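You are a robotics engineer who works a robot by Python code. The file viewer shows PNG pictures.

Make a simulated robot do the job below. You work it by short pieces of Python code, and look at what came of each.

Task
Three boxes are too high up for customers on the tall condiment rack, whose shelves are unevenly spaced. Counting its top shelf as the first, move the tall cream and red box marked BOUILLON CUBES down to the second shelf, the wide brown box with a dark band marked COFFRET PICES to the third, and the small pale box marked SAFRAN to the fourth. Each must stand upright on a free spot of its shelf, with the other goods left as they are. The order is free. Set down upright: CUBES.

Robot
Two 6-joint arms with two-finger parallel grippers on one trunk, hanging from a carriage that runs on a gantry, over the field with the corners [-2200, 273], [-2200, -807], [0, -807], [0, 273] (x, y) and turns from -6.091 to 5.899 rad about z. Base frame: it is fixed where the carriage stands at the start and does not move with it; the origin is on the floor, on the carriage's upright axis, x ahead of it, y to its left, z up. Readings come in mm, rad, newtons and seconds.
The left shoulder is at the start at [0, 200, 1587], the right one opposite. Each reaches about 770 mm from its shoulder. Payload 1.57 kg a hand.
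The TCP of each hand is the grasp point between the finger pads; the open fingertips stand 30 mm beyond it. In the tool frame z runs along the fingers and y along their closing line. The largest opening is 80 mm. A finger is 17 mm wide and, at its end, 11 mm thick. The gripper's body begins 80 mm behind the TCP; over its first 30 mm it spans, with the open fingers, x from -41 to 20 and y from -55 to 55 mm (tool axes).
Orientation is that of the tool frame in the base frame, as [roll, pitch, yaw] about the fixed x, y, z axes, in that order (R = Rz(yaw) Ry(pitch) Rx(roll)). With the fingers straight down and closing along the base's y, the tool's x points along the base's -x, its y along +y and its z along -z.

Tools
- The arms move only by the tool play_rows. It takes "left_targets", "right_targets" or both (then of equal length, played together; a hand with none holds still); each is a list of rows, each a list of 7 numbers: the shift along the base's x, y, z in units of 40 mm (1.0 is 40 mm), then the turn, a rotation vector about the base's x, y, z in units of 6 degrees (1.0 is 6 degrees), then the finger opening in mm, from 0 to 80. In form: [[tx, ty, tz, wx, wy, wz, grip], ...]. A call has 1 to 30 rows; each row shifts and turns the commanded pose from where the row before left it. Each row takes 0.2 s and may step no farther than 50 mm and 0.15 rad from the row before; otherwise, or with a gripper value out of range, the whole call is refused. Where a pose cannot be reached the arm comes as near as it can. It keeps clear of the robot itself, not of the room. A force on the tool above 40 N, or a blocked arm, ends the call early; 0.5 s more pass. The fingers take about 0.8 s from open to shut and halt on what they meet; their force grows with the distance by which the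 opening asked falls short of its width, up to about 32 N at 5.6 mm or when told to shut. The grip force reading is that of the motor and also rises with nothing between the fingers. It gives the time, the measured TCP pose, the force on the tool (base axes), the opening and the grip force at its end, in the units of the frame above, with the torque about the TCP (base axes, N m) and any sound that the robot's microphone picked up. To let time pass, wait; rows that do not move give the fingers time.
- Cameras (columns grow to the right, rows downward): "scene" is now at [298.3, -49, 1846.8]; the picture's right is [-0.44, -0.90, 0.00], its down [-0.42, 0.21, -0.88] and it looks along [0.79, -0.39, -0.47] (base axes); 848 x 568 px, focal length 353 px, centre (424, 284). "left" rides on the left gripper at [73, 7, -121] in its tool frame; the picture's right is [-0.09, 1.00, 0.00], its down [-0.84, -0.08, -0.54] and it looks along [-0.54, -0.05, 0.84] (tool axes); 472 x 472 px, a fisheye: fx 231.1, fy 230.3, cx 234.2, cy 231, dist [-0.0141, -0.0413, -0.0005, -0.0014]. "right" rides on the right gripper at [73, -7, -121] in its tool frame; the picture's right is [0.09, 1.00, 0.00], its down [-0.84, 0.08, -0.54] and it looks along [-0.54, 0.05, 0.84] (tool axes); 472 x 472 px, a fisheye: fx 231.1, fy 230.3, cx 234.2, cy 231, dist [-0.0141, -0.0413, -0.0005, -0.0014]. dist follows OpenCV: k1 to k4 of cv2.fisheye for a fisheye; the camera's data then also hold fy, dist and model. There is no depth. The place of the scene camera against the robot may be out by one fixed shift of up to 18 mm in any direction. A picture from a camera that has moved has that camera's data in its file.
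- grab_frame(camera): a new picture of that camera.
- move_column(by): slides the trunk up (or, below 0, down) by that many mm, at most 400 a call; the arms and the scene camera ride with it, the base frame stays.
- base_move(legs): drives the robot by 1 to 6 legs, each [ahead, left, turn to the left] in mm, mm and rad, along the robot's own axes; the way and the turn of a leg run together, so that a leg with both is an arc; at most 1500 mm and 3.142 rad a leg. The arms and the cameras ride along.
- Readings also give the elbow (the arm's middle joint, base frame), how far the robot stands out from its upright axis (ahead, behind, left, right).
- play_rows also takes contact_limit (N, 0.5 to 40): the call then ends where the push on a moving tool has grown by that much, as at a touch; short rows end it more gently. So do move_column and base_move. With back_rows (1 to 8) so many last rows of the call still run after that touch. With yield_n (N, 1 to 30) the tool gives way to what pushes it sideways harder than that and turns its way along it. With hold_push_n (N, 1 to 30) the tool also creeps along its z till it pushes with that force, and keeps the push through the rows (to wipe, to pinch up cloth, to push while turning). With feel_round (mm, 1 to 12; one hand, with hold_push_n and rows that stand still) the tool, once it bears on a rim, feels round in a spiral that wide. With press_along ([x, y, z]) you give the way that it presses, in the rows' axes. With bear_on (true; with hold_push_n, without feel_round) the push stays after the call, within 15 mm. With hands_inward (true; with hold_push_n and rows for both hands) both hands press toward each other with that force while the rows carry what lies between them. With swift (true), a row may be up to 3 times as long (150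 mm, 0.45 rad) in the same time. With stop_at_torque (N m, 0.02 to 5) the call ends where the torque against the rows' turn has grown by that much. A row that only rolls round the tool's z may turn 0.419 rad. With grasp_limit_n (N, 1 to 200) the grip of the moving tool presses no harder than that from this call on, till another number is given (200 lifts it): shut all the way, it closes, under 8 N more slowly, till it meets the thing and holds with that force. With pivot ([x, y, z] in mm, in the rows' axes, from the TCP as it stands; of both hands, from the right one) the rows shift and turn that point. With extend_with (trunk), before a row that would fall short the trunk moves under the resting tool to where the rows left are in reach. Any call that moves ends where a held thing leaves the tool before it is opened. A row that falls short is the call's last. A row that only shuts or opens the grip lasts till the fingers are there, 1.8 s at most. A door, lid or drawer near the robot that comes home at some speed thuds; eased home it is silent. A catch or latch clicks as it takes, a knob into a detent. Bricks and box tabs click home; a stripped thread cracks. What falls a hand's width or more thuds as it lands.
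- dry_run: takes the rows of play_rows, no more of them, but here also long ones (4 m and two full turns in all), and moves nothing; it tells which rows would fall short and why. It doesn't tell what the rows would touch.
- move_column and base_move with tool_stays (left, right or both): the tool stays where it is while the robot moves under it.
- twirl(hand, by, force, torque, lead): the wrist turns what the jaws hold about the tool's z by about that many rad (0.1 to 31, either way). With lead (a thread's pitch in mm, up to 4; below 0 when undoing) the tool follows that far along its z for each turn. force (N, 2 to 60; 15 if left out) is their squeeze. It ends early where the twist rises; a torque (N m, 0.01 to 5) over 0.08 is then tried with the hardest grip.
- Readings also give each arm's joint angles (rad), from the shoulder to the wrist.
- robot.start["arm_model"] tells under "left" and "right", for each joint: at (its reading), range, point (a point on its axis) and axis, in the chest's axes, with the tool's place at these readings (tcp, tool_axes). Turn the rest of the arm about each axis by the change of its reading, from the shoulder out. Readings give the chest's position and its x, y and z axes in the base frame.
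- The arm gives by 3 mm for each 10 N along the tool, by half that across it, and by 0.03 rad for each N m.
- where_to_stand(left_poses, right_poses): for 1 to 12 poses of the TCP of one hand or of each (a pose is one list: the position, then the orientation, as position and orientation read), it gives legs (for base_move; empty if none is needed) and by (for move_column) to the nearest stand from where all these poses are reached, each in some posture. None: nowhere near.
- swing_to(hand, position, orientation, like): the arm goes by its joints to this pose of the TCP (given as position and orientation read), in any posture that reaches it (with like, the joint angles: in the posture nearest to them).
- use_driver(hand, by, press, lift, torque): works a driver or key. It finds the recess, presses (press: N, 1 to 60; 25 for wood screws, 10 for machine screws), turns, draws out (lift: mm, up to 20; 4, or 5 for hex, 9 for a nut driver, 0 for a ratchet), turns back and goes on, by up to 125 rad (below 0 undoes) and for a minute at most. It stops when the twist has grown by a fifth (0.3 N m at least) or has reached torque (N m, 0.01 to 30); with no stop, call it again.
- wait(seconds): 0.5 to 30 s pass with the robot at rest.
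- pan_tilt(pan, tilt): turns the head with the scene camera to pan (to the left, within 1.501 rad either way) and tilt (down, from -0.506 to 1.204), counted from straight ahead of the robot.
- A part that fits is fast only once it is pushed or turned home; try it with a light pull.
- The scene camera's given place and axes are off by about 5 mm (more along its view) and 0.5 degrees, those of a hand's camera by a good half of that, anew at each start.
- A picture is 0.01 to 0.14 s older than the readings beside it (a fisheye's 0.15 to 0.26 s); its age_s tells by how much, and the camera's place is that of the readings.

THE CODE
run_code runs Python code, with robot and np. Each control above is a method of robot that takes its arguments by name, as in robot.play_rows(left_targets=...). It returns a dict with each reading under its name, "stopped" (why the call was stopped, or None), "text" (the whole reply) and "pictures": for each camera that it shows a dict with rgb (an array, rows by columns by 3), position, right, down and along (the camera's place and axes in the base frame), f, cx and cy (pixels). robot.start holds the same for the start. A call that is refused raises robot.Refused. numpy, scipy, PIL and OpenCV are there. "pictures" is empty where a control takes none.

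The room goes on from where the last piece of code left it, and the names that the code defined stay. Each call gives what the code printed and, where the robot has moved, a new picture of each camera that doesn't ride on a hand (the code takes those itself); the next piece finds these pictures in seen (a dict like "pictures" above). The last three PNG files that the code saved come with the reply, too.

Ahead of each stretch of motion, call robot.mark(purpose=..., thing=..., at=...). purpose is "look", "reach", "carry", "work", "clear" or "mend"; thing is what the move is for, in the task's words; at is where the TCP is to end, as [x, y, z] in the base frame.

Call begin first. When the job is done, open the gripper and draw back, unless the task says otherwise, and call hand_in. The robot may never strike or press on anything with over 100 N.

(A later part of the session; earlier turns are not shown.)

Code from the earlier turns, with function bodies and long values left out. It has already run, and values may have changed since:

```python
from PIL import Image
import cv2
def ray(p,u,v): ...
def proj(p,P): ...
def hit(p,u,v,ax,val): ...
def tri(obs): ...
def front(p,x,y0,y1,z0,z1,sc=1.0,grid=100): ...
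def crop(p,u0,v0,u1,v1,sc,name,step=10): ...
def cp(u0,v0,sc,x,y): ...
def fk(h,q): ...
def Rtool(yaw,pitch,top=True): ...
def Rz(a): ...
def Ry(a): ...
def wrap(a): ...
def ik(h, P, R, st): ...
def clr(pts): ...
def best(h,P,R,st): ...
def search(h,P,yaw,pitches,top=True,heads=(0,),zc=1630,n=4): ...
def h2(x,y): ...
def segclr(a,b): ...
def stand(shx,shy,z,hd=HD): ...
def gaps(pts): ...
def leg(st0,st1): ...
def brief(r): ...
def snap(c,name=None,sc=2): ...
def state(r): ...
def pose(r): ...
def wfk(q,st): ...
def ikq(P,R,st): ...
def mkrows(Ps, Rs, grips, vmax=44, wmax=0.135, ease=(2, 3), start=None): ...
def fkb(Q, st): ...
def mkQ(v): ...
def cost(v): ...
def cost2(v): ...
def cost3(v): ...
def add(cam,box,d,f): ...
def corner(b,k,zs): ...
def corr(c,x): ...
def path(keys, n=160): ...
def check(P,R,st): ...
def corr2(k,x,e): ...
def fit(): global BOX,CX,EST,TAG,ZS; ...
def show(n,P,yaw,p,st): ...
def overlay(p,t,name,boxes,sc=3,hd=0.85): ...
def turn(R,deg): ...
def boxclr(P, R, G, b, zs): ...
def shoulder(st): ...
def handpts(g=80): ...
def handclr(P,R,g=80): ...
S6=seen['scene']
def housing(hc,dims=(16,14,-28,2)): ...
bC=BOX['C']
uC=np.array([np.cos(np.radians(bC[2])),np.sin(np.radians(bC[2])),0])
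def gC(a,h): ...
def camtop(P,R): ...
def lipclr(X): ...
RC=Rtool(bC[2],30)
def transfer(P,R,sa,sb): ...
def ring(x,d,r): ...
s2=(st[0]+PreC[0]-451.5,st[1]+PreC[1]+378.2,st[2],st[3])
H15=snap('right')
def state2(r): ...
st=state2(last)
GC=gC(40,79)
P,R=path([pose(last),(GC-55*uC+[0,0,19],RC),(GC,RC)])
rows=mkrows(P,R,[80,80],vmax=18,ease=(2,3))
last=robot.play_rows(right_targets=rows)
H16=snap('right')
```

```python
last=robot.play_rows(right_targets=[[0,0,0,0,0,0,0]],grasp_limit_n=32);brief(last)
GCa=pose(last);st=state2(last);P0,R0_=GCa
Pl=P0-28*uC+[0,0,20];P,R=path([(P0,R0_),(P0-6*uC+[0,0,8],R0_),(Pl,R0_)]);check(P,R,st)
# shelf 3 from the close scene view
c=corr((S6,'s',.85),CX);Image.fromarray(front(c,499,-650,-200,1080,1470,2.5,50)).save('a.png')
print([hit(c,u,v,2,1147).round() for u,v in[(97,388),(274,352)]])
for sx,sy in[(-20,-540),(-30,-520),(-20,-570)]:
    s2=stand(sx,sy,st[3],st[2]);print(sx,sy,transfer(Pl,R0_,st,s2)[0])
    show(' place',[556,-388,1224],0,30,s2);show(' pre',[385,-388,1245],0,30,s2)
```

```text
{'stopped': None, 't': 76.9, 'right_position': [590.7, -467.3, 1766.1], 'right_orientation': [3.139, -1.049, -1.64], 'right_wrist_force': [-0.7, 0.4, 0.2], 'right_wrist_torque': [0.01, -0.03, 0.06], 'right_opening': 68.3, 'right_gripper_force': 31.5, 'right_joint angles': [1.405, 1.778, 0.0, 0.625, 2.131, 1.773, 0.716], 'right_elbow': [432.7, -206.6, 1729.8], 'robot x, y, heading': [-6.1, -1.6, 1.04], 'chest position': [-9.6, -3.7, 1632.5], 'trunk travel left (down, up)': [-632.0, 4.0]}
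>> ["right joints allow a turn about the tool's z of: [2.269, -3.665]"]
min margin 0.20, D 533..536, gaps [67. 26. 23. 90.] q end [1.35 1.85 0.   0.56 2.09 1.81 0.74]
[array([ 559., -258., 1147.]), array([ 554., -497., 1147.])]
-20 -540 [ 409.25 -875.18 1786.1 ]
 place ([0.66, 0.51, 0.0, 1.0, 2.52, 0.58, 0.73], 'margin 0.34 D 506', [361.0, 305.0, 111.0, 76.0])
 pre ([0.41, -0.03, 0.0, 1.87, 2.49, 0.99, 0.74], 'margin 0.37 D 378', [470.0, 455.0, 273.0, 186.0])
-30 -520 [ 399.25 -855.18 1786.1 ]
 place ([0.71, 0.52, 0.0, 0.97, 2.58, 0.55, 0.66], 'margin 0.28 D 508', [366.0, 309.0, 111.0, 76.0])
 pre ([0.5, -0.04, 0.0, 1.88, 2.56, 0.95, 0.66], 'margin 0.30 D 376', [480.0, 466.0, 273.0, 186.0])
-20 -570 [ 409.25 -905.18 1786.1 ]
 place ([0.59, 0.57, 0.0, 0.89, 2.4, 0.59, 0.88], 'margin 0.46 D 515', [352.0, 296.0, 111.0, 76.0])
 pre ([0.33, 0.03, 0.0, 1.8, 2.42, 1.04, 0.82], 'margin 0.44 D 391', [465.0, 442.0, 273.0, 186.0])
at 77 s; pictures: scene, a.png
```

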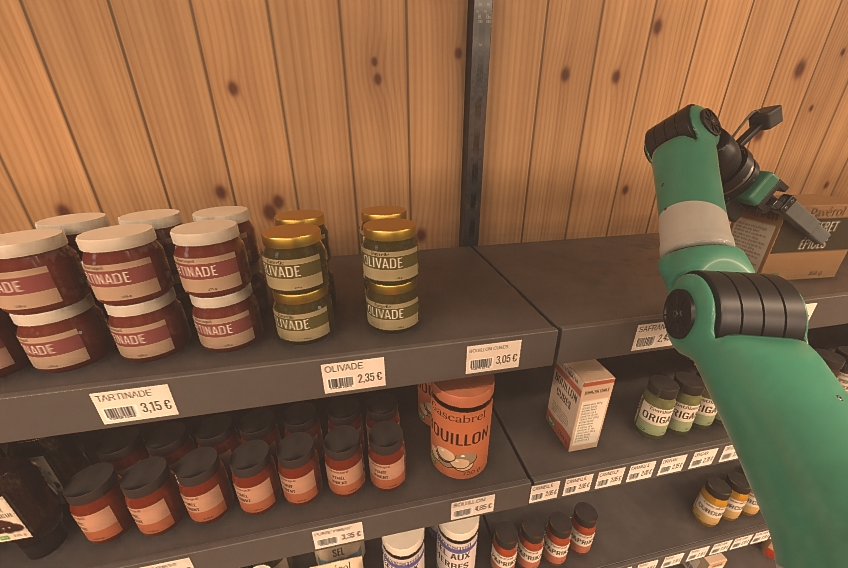

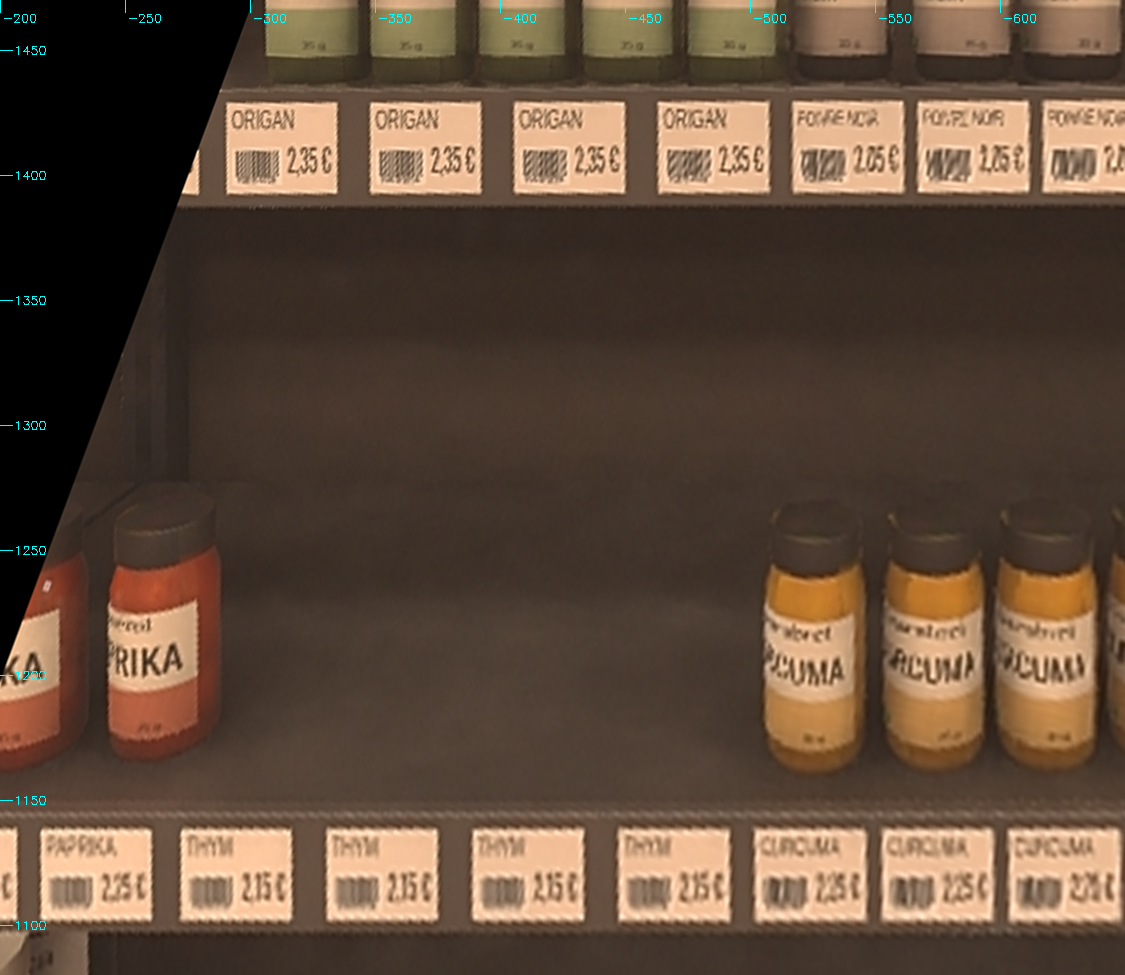

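```python
P,R=path([(P0,R0_),(P0-7*uC+[0,0,8],R0_),(Pl,R0_)])
rows=mkrows(P,R,[0,0],vmax=12,ease=(2,2));d=robot.dry_run(right_targets=rows)['text'];print(len(rows),d);assert d.startswith('every')
robot.mark(purpose="carry",thing="box marked COFFRET EPICES",at=[555,-380,1225])
last=robot.play_rows(right_targets=rows);brief(last)
def held(b,zs,G,now):
    return [now[1]@G[1].T@(corner(b,k,zs)-G[0])+now[0] for k in('bl','br','brb','blb','tl','tr','trb','tlb')]
def overlay_held(p,t,name,X,sc=2,hd=1.04):
    c=corr((p,t,hd),CX);im=np.ascontiguousarray(cv2.resize(p['rgb'],None,fx=sc,fy=sc,interpolation=cv2.INTER_CUBIC))
    for i,j in[(0,1),(1,2),(2,3),(3,0),(4,5),(5,6),(6,7),(7,4),(0,4),(1,5),(2,6),(3,7)]:
        cv2.polylines(im,[((proj(c,np.linspace(X[i],X[j],10))+.5)*sc).astype(np.int32)],False,(0,255,255),1)
    Image.fromarray(im).save(name)
H17=snap('right');H17=snap('right');overlay_held(H17,'h','a.png',held(bC,ZS,GCa,pose(last)))
```

```text
5 every row is in reach
{'stopped': None, 't': 78.3, 'right_position': [593.1, -438.8, 1787.2], 'right_orientation': [3.138, -1.045, -1.637], 'right_wrist_force': [0.5, 0.8, -3.7], 'right_wrist_torque': [0.04, 0.01, 0.05], 'right_opening': 68.3, 'right_gripper_force': 31.8, 'right_joint angles': [1.349, 1.857, 0.0, 0.541, 2.098, 1.805, 0.744], 'right_elbow': [430.5, -189.5, 1750.8], 'robot x, y, heading': [-6.1, -1.6, 1.04], 'chest position': [-9.8, -3.6, 1632.5], 'trunk travel left (down, up)': [-632.0, 4.0]}
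>> ["right joints allow a turn about the tool's z of: [2.269, -3.665]"]
at 78 s; pictures: scene, a.png
```

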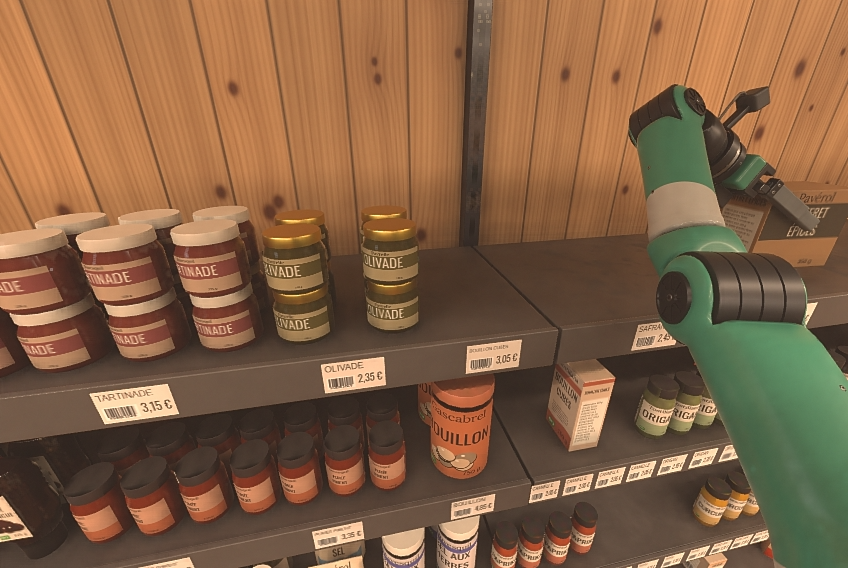

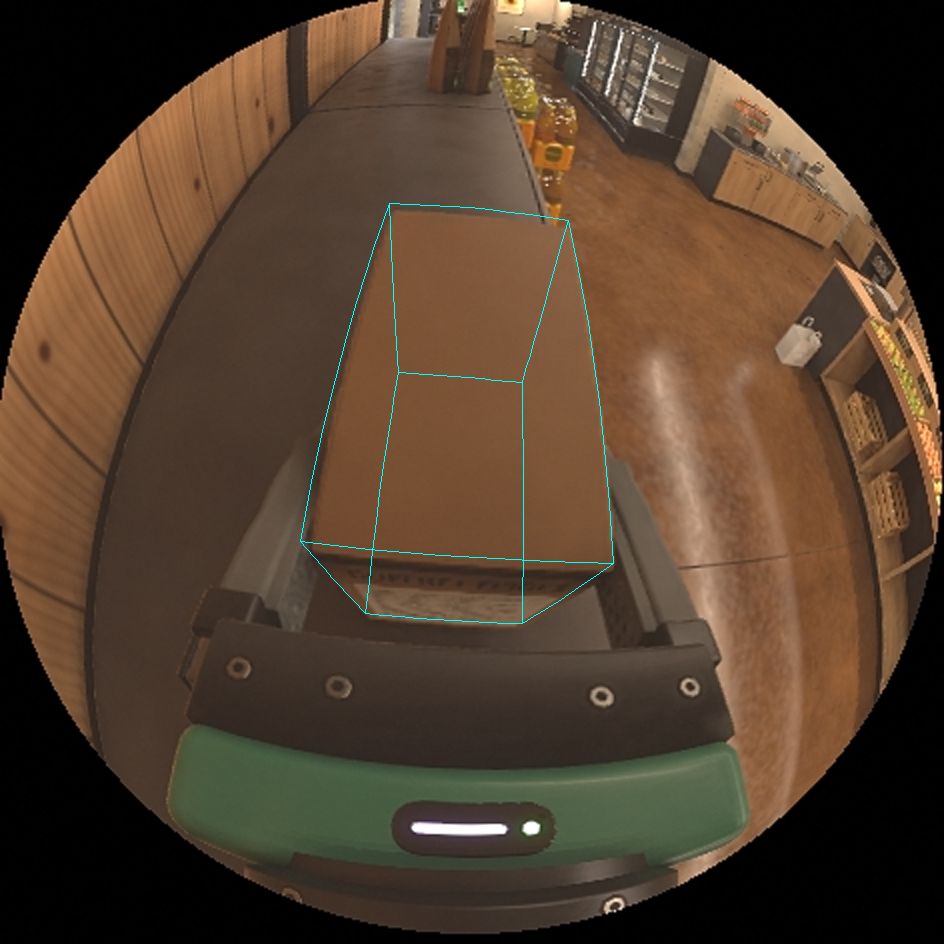

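```python
st=state2(last);s2=stand(-28,-525,st[3],st[2])
last=robot.base_move(legs=[leg(st,s2)]);brief(last)
st=state2(last);print(shoulder(st))
SH=[1687,1436,1145,893,593]
R0_=GCa[1];tot=-bC[2];Rp=turn(R0_,tot)
P1=pose(last)[0]
keys=[pose(last),([398,-790,1640],turn(R0_,10)),([375,-610,1420],turn(R0_,45)),([362,-450,1285],turn(R0_,80)),([385,-382,1248],Rp)]
P,R=path(keys);check(P,R,st);print(boxclr(P,R,GCa,bC,ZS)[::8].round(),handclr(P,R,70)[::8].round())
print(np.array([ikq(p,r,st)[0] for p,r in zip(P[::16],R[::16])]))
rows=mkrows(P,R,[0,0],vmax=40,wmax=0.11,ease=(3,3));print(len(rows),robot.dry_run(right_targets=rows)['text'])
```

```text
{'stopped': None, 't': 81.2, 'right_position': [403.3, -854.7, 1785.8], 'right_orientation': [3.138, -1.045, -1.637], 'right_wrist_force': [0.1, -0.2, -3.7], 'right_wrist_torque': [0.06, -0.01, 0.03], 'right_opening': 68.3, 'right_gripper_force': 31.8, 'right_joint angles': [1.349, 1.855, 0.0, 0.541, 2.096, 1.805, 0.744], 'right_elbow': [239.7, -603.7, 1751.5], 'robot x, y, heading': [-198.0, -423.6, 1.043], 'chest position': [-198.8, -418.4, 1632.9], 'trunk travel left (down, up)': [-632.0, 4.0]}
[ -27.05 -520.98 1631.56]
min margin 0.05, D 296..537, gaps [246. 182.  98.  67.] q end [ 0.47 -0.04  0.    1.89  2.54  0.97  0.68]
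[60. 60. 62. 59. 56. 54. 64. 54. 45. 42. 40. 38. 37. 36. 36. 44. 59. 77. 63. 46.] [ 90.  60.  45.  43.  47.  53.  62.  80.  82.  69.  64.  65.  68.  74.  86. 102. 120. 138. 151. 136.]
[[ 1.35  1.86  0.    0.54  2.1   1.8   0.74]
 [ 1.29  1.44  0.    1.24  2.04  1.93  0.48]
 [ 1.22  1.17  0.    1.59  2.03  1.95  0.39]
 [ 1.14  0.93  0.    1.86  2.06  1.95  0.36]
 [ 1.04  0.7   0.    2.07  2.12  1.92  0.37]
 [ 0.93  0.47  0.    2.2   2.2   1.85  0.43]
 [ 0.81  0.27  0.    2.26  2.27  1.73  0.53]
 [ 0.69  0.09  0.    2.25  2.34  1.57  0.63]
 [ 0.58 -0.04  0.    2.19  2.4   1.37  0.71]
 [ 0.49 -0.09  0.    2.07  2.45  1.18  0.74]]
22 every row is in reach
at 81 s; pictures: scene
```

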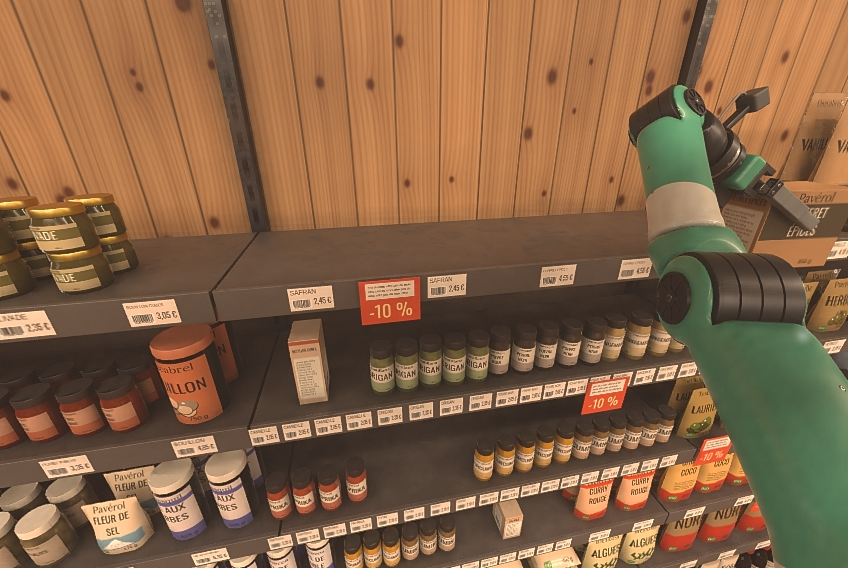

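```python
keys=[pose(last),([398,-835,1620],turn(R0_,7)),([375,-680,1385],turn(R0_,42)),([364,-470,1270],turn(R0_,79)),([385,-381,1246],Rp)]
P,R=path(keys);check(P,R,st);b1,b2=boxclr(P,R,GCa,bC,ZS).min(),handclr(P,R,70).min();print(b1,b2)
rows=mkrows(P,R,[0,0],vmax=40,wmax=0.11,ease=(3,3));d=robot.dry_run(right_targets=rows)['text'];print(len(rows),d)
assert d.startswith('every') and min(b1,b2)>30
robot.mark(purpose="carry",thing="box marked COFFRET EPICES",at=[555,-380,1225])
last=robot.play_rows(right_targets=rows);brief(last)
H18=snap('right');H18=snap('right');overlay_held(H18,'h','a.png',held(bC,ZS,GCa,pose(last)))
Image.fromarray(front(corr((H18,'h',0),CX),499,-620,-150,1050,1450,2.2,50)).save('b.png')
```

```text
min margin 0.12, D 308..537, gaps [248. 186.  81.  60.] q end [ 0.47 -0.04  0.    1.88  2.53  0.97  0.69]
29.089860998494355 36.14723690678318
23 every row is in reach
Traceback (most recent call last):
  File "code56", line 4, in <module>
    assert d.startswith('every') and min(b1,b2)>30
           ^^^^^^^^^^^^^^^^^^^^^^^^^^^^^^^^^^^^^^^
AssertionError
at 81 s; pictures: scene
```

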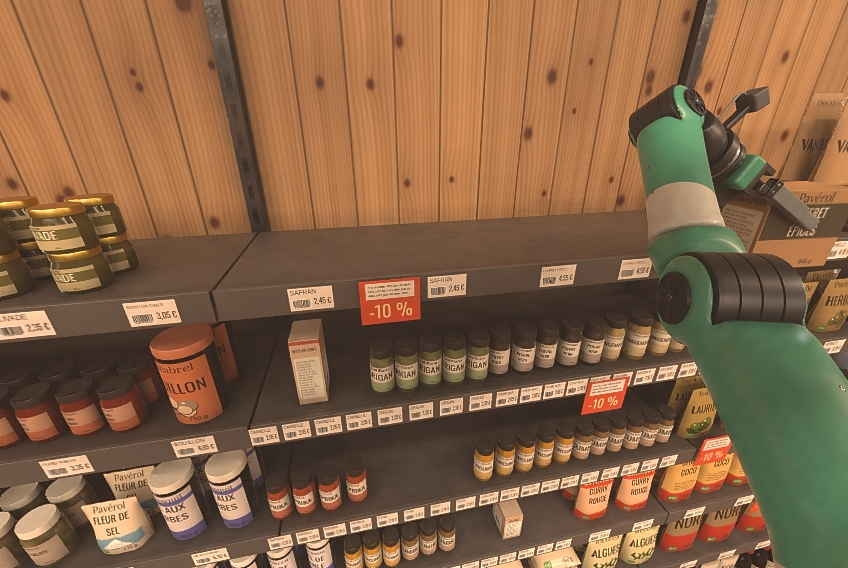

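```python
bc=boxclr(P,R,GCa,bC,ZS);print(bc.argmin(),len(bc),bc[:-8].min());assert bc[:-8].min()>30
robot.mark(purpose="carry",thing="box marked COFFRET EPICES",at=[555,-380,1225])
last=robot.play_rows(right_targets=rows);brief(last)
H18=snap('right');H18=snap('right');overlay_held(H18,'h','a.png',held(bC,ZS,GCa,pose(last)))
Image.fromarray(front(corr((H18,'h',0),CX),499,-620,-150,1050,1450,2.2,50)).save('b.png')
```

```text
159 160 37.496121717649196
{'stopped': None, 't': 86.2, 'right_position': [385.2, -381.8, 1247.4], 'right_orientation': [3.139, -1.046, 0.001], 'right_wrist_force': [-0.6, 0.1, -3.7], 'right_wrist_torque': [-0.03, 0.12, 0.01], 'right_opening': 68.3, 'right_gripper_force': 31.9, 'right_joint angles': [0.469, -0.033, 0.0, 1.88, 2.538, 0.972, 0.682], 'right_elbow': [-8.3, -507.6, 1327.7], 'robot x, y, heading': [-198.2, -423.9, 1.043], 'chest position': [-199.0, -418.9, 1632.9], 'trunk travel left (down, up)': [-632.0, 4.0]}
>> ["right joints allow a turn about the tool's z of: [2.269, -3.665]"]
at 86 s; pictures: scene, a.png, b.png
```

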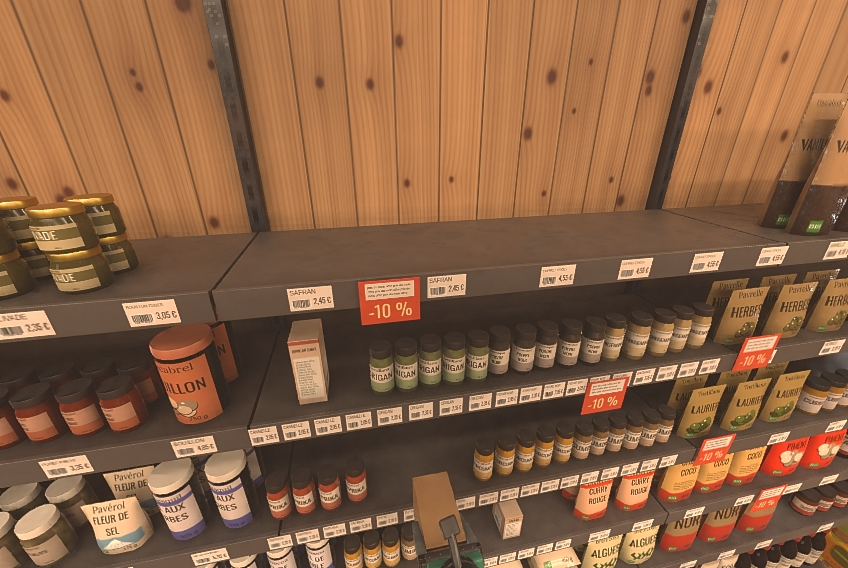

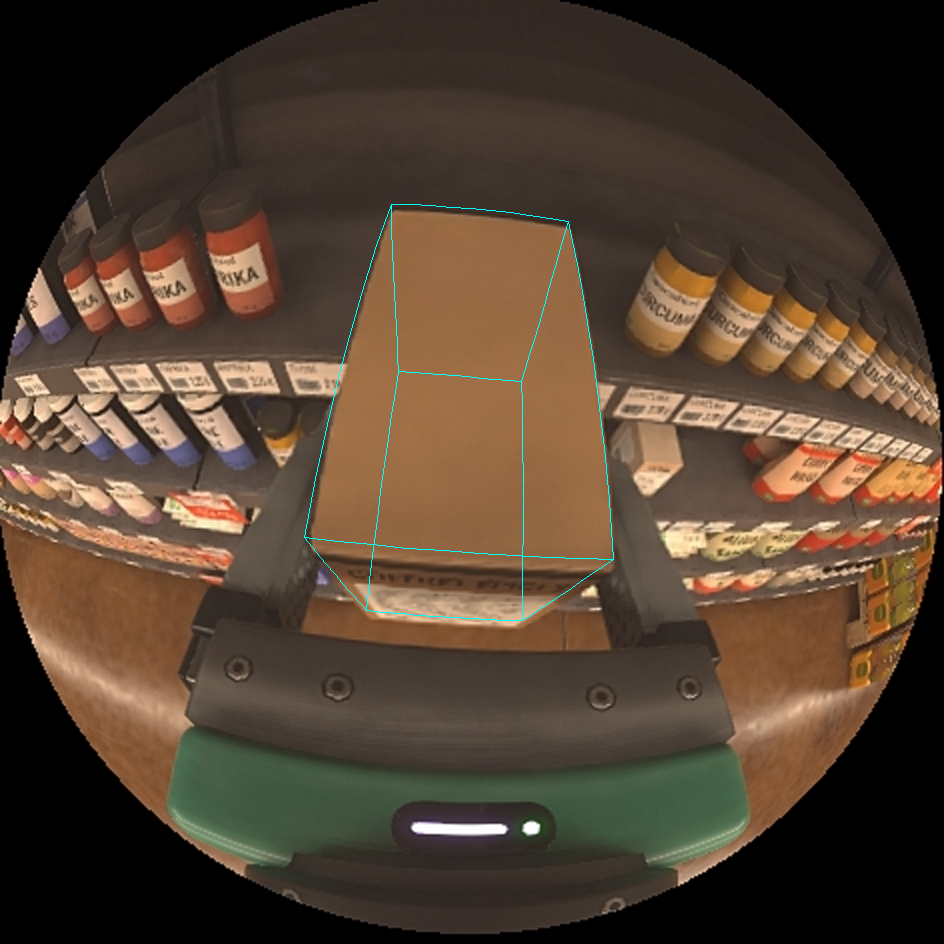

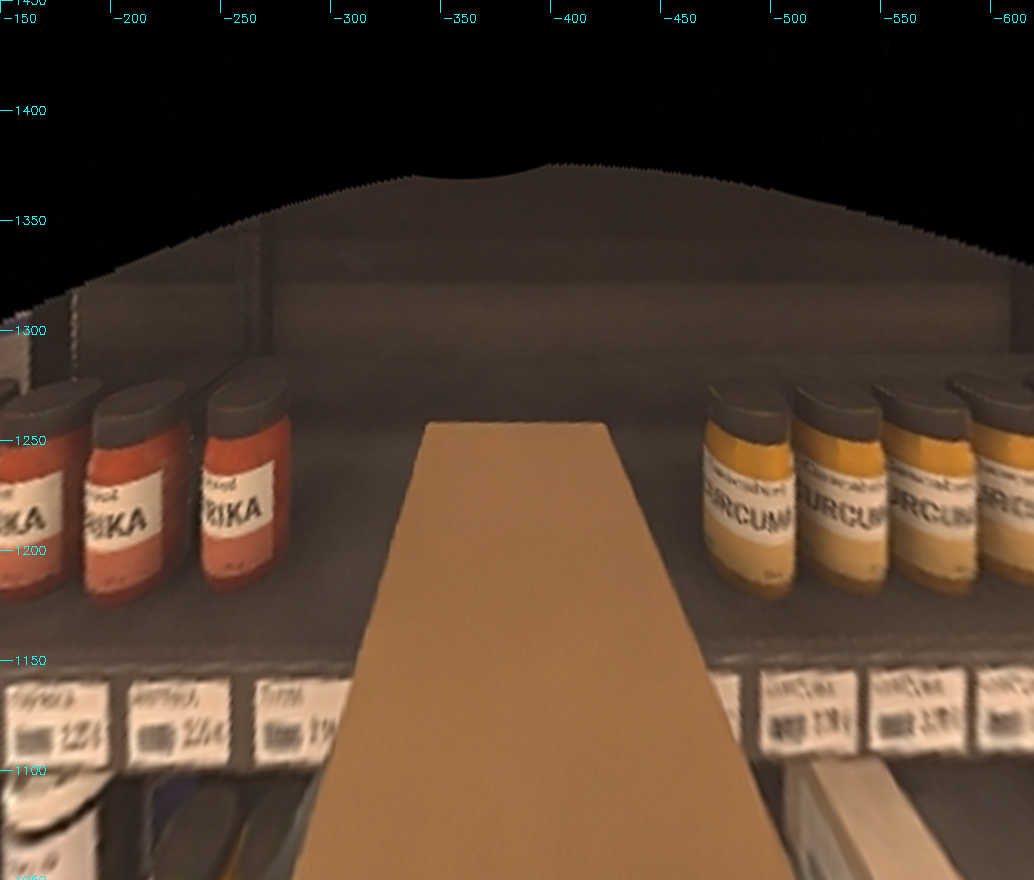

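```python
keys=[pose(last),([470,-380,1244],Rp),([530,-380,1239],Rp),([554,-380,1235],Rp)]
P,R=path(keys);check(P,R,state2(last));print(boxclr(P,R,GCa,bC,ZS)[::16].round(),min(lipclr(camtop(p,r)) for p,r in zip(P,R)))
rows=mkrows(P,R,[0,0],vmax=28,ease=(2,4))
robot.mark(purpose="carry",thing="box marked COFFRET EPICES",at=[554,-380,1225])
last=robot.play_rows(right_targets=rows);brief(last)
if last['stopped'] is None:
    last=robot.play_rows(right_targets=[[0,0,-d/40,0,0,0,0] for d in [2.5,2,2,1.5,1.5,1.5,1.5,1.5,1.5,1.5,1.5]],contact_limit=5);brief(last)
H19=snap('right');H19=snap('right');overlay_held(H19,'h','a.png',held(bC,ZS,GCa,pose(last)))
```

```text
min margin 0.23, D 375..500, gaps [368. 311. 109.  65.] q end [0.69 0.51 0.   1.05 2.59 0.61 0.64]
[30. 21. 20. 19. 18. 18. 16. 15. 14. 11.] 11.587812924665679
{'stopped': None, 't': 89.4, 'right_position': [553.6, -378.1, 1234.0], 'right_orientation': [3.134, -1.049, 0.004], 'right_wrist_force': [0.0, -0.7, -3.7], 'right_wrist_torque': [0.01, 0.09, -0.01], 'right_opening': 68.3, 'right_gripper_force': 31.5, 'right_joint angles': [0.688, 0.506, 0.0, 1.049, 2.583, 0.607, 0.653], 'right_elbow': [137.6, -459.4, 1383.7], 'robot x, y, heading': [-198.2, -423.9, 1.043], 'chest position': [-199.1, -418.9, 1632.9], 'trunk travel left (down, up)': [-632.0, 4.0]}
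>> ["right joints allow a turn about the tool's z of: [2.269, -3.665]"]
{'stopped': "stopped in row 7 (right hand): the force on the tool changed by as much as was asked; the commanded pose now lies on the row's line, as far along as the tool got", 't': 91.3, 'right_position': [555.0, -379.2, 1226.8], 'right_orientation': [3.138, -1.049, 0.002], 'right_wrist_force': [0.0, 0.3, -2.1], 'right_wrist_torque': [0.07, 0.1, -0.05], 'right_opening': 68.3, 'right_gripper_force': 31.9, 'right_joint angles': [0.689, 0.517, 0.0, 1.0, 2.553, 0.576, 0.689], 'right_elbow': [142.4, -459.8, 1387.1], 'robot x, y, heading': [-198.2, -423.9, 1.043], 'chest position': [-198.9, -418.9, 1632.8], 'trunk travel left (down, up)': [-632.0, 4.0]}
>> ["right joints allow a turn about the tool's z of: [2.269, -3.665]", "stopped in row 7 (right hand): the force on the tool changed by as much as was asked; the commanded pose now lies on the row's line, as far along as the tool got"]
at 91 s; pictures: scene, a.png
```

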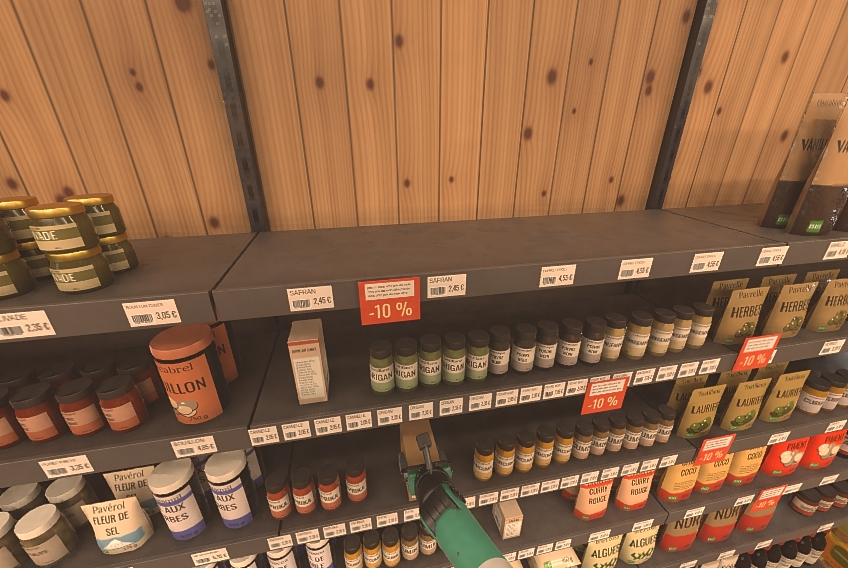

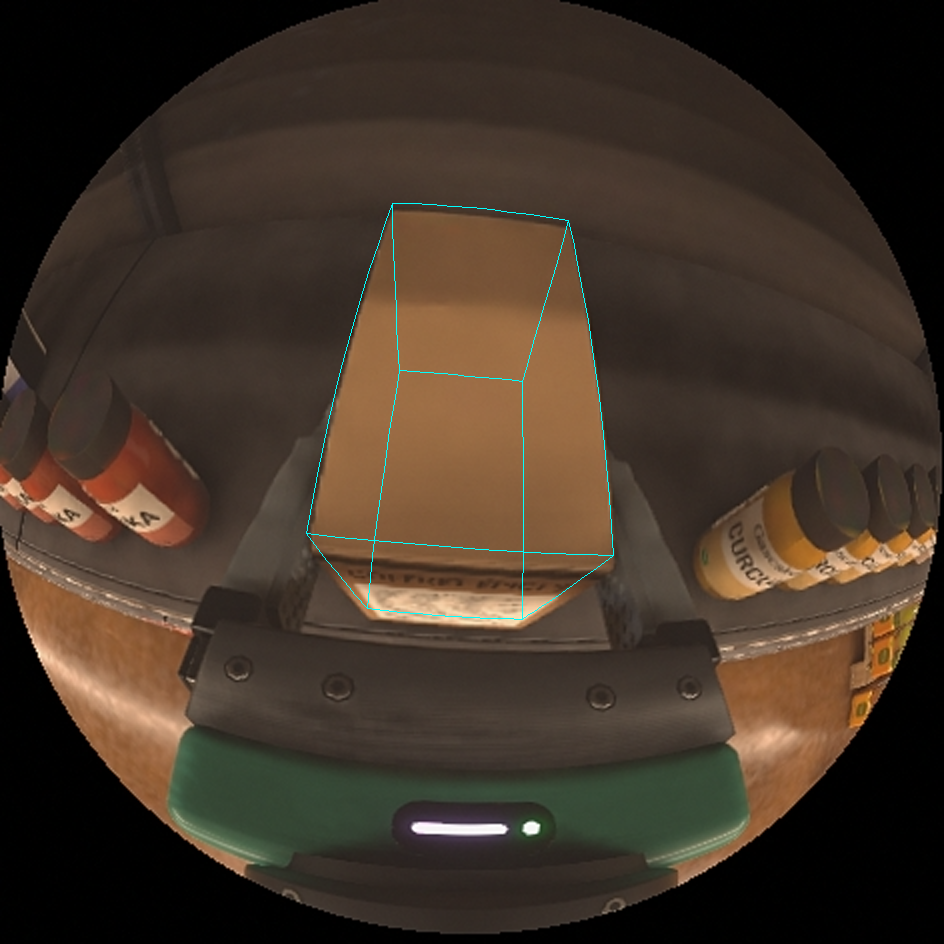

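```python
P0,R0_=pose(last);Pe=P0+[-165,0,18]
P,R=path([(P0,R0_),(P0+[-70,0,2],R0_),(Pe,R0_)]);check(P,R,state2(last))
rows=[[0,0,0,0,0,0,80]]+mkrows(P,R,[80,80],vmax=30,ease=(3,3))
robot.mark(purpose="clear",thing="box marked COFFRET EPICES",at=Pe.tolist())
last=robot.play_rows(right_targets=rows);brief(last)
H20=snap('right');H20=snap('right','right.png')
SF=snap('scene');crop(SF,130,280,660,568,3,'a.png',50)
```

```text
min margin 0.27, D 380..505, gaps [365. 309. 111.  72.] q end [ 0.47 -0.02  0.    1.85  2.53  0.96  0.69]
{'stopped': None, 't': 94.5, 'right_position': [389.0, -379.5, 1245.4], 'right_orientation': [3.138, -1.049, 0.002], 'right_wrist_force': [-0.1, -0.2, -0.8], 'right_wrist_torque': [0.0, 0.03, -0.01], 'right_opening': 80.0, 'right_gripper_force': 0.1, 'right_joint angles': [0.473, -0.021, 0.0, 1.855, 2.531, 0.958, 0.691], 'right_elbow': [-4.4, -504.0, 1330.2], 'robot x, y, heading': [-198.2, -423.9, 1.043], 'chest position': [-198.9, -418.9, 1632.9], 'trunk travel left (down, up)': [-632.0, 4.0]}
>> ["right joints allow a turn about the tool's z of: [2.269, -3.665]"]
at 95 s; pictures: scene, right.png, a.png
```

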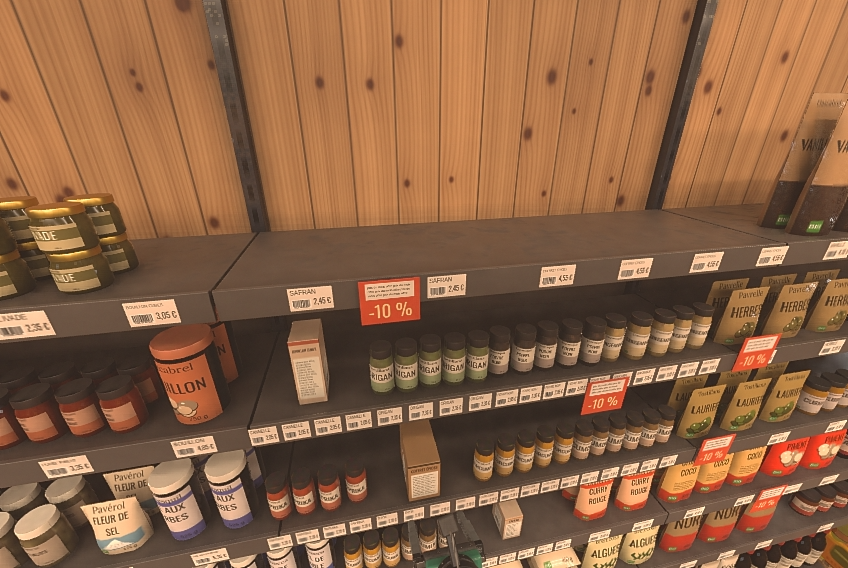

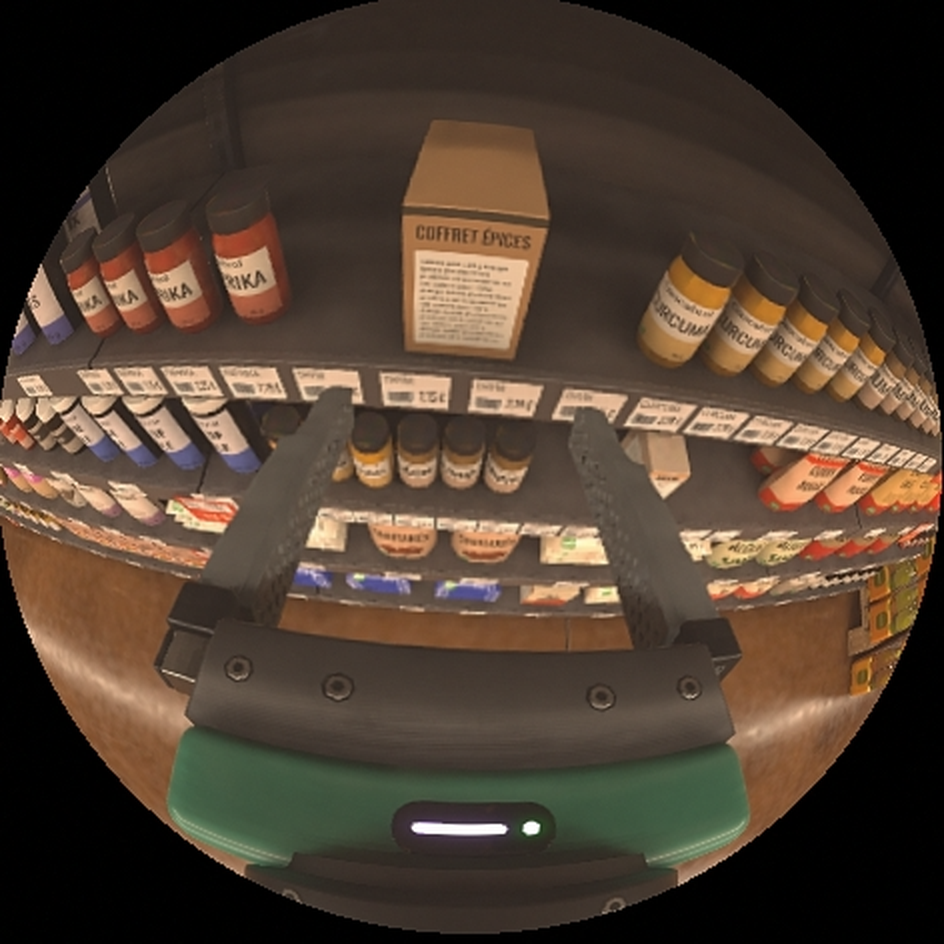

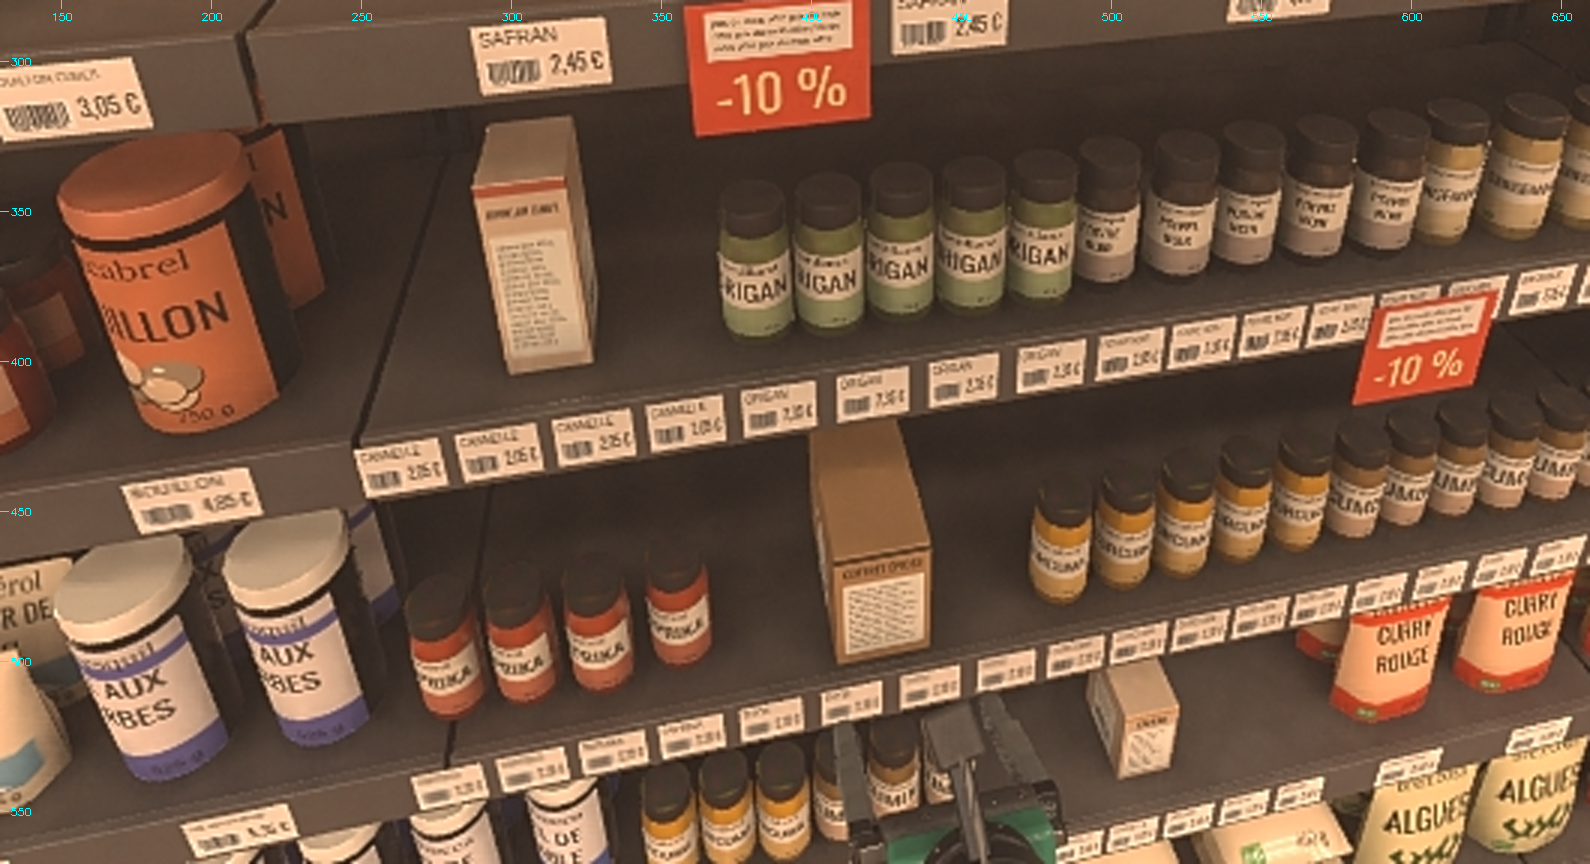

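Request:
hand_in()

```text
Handed in.
```

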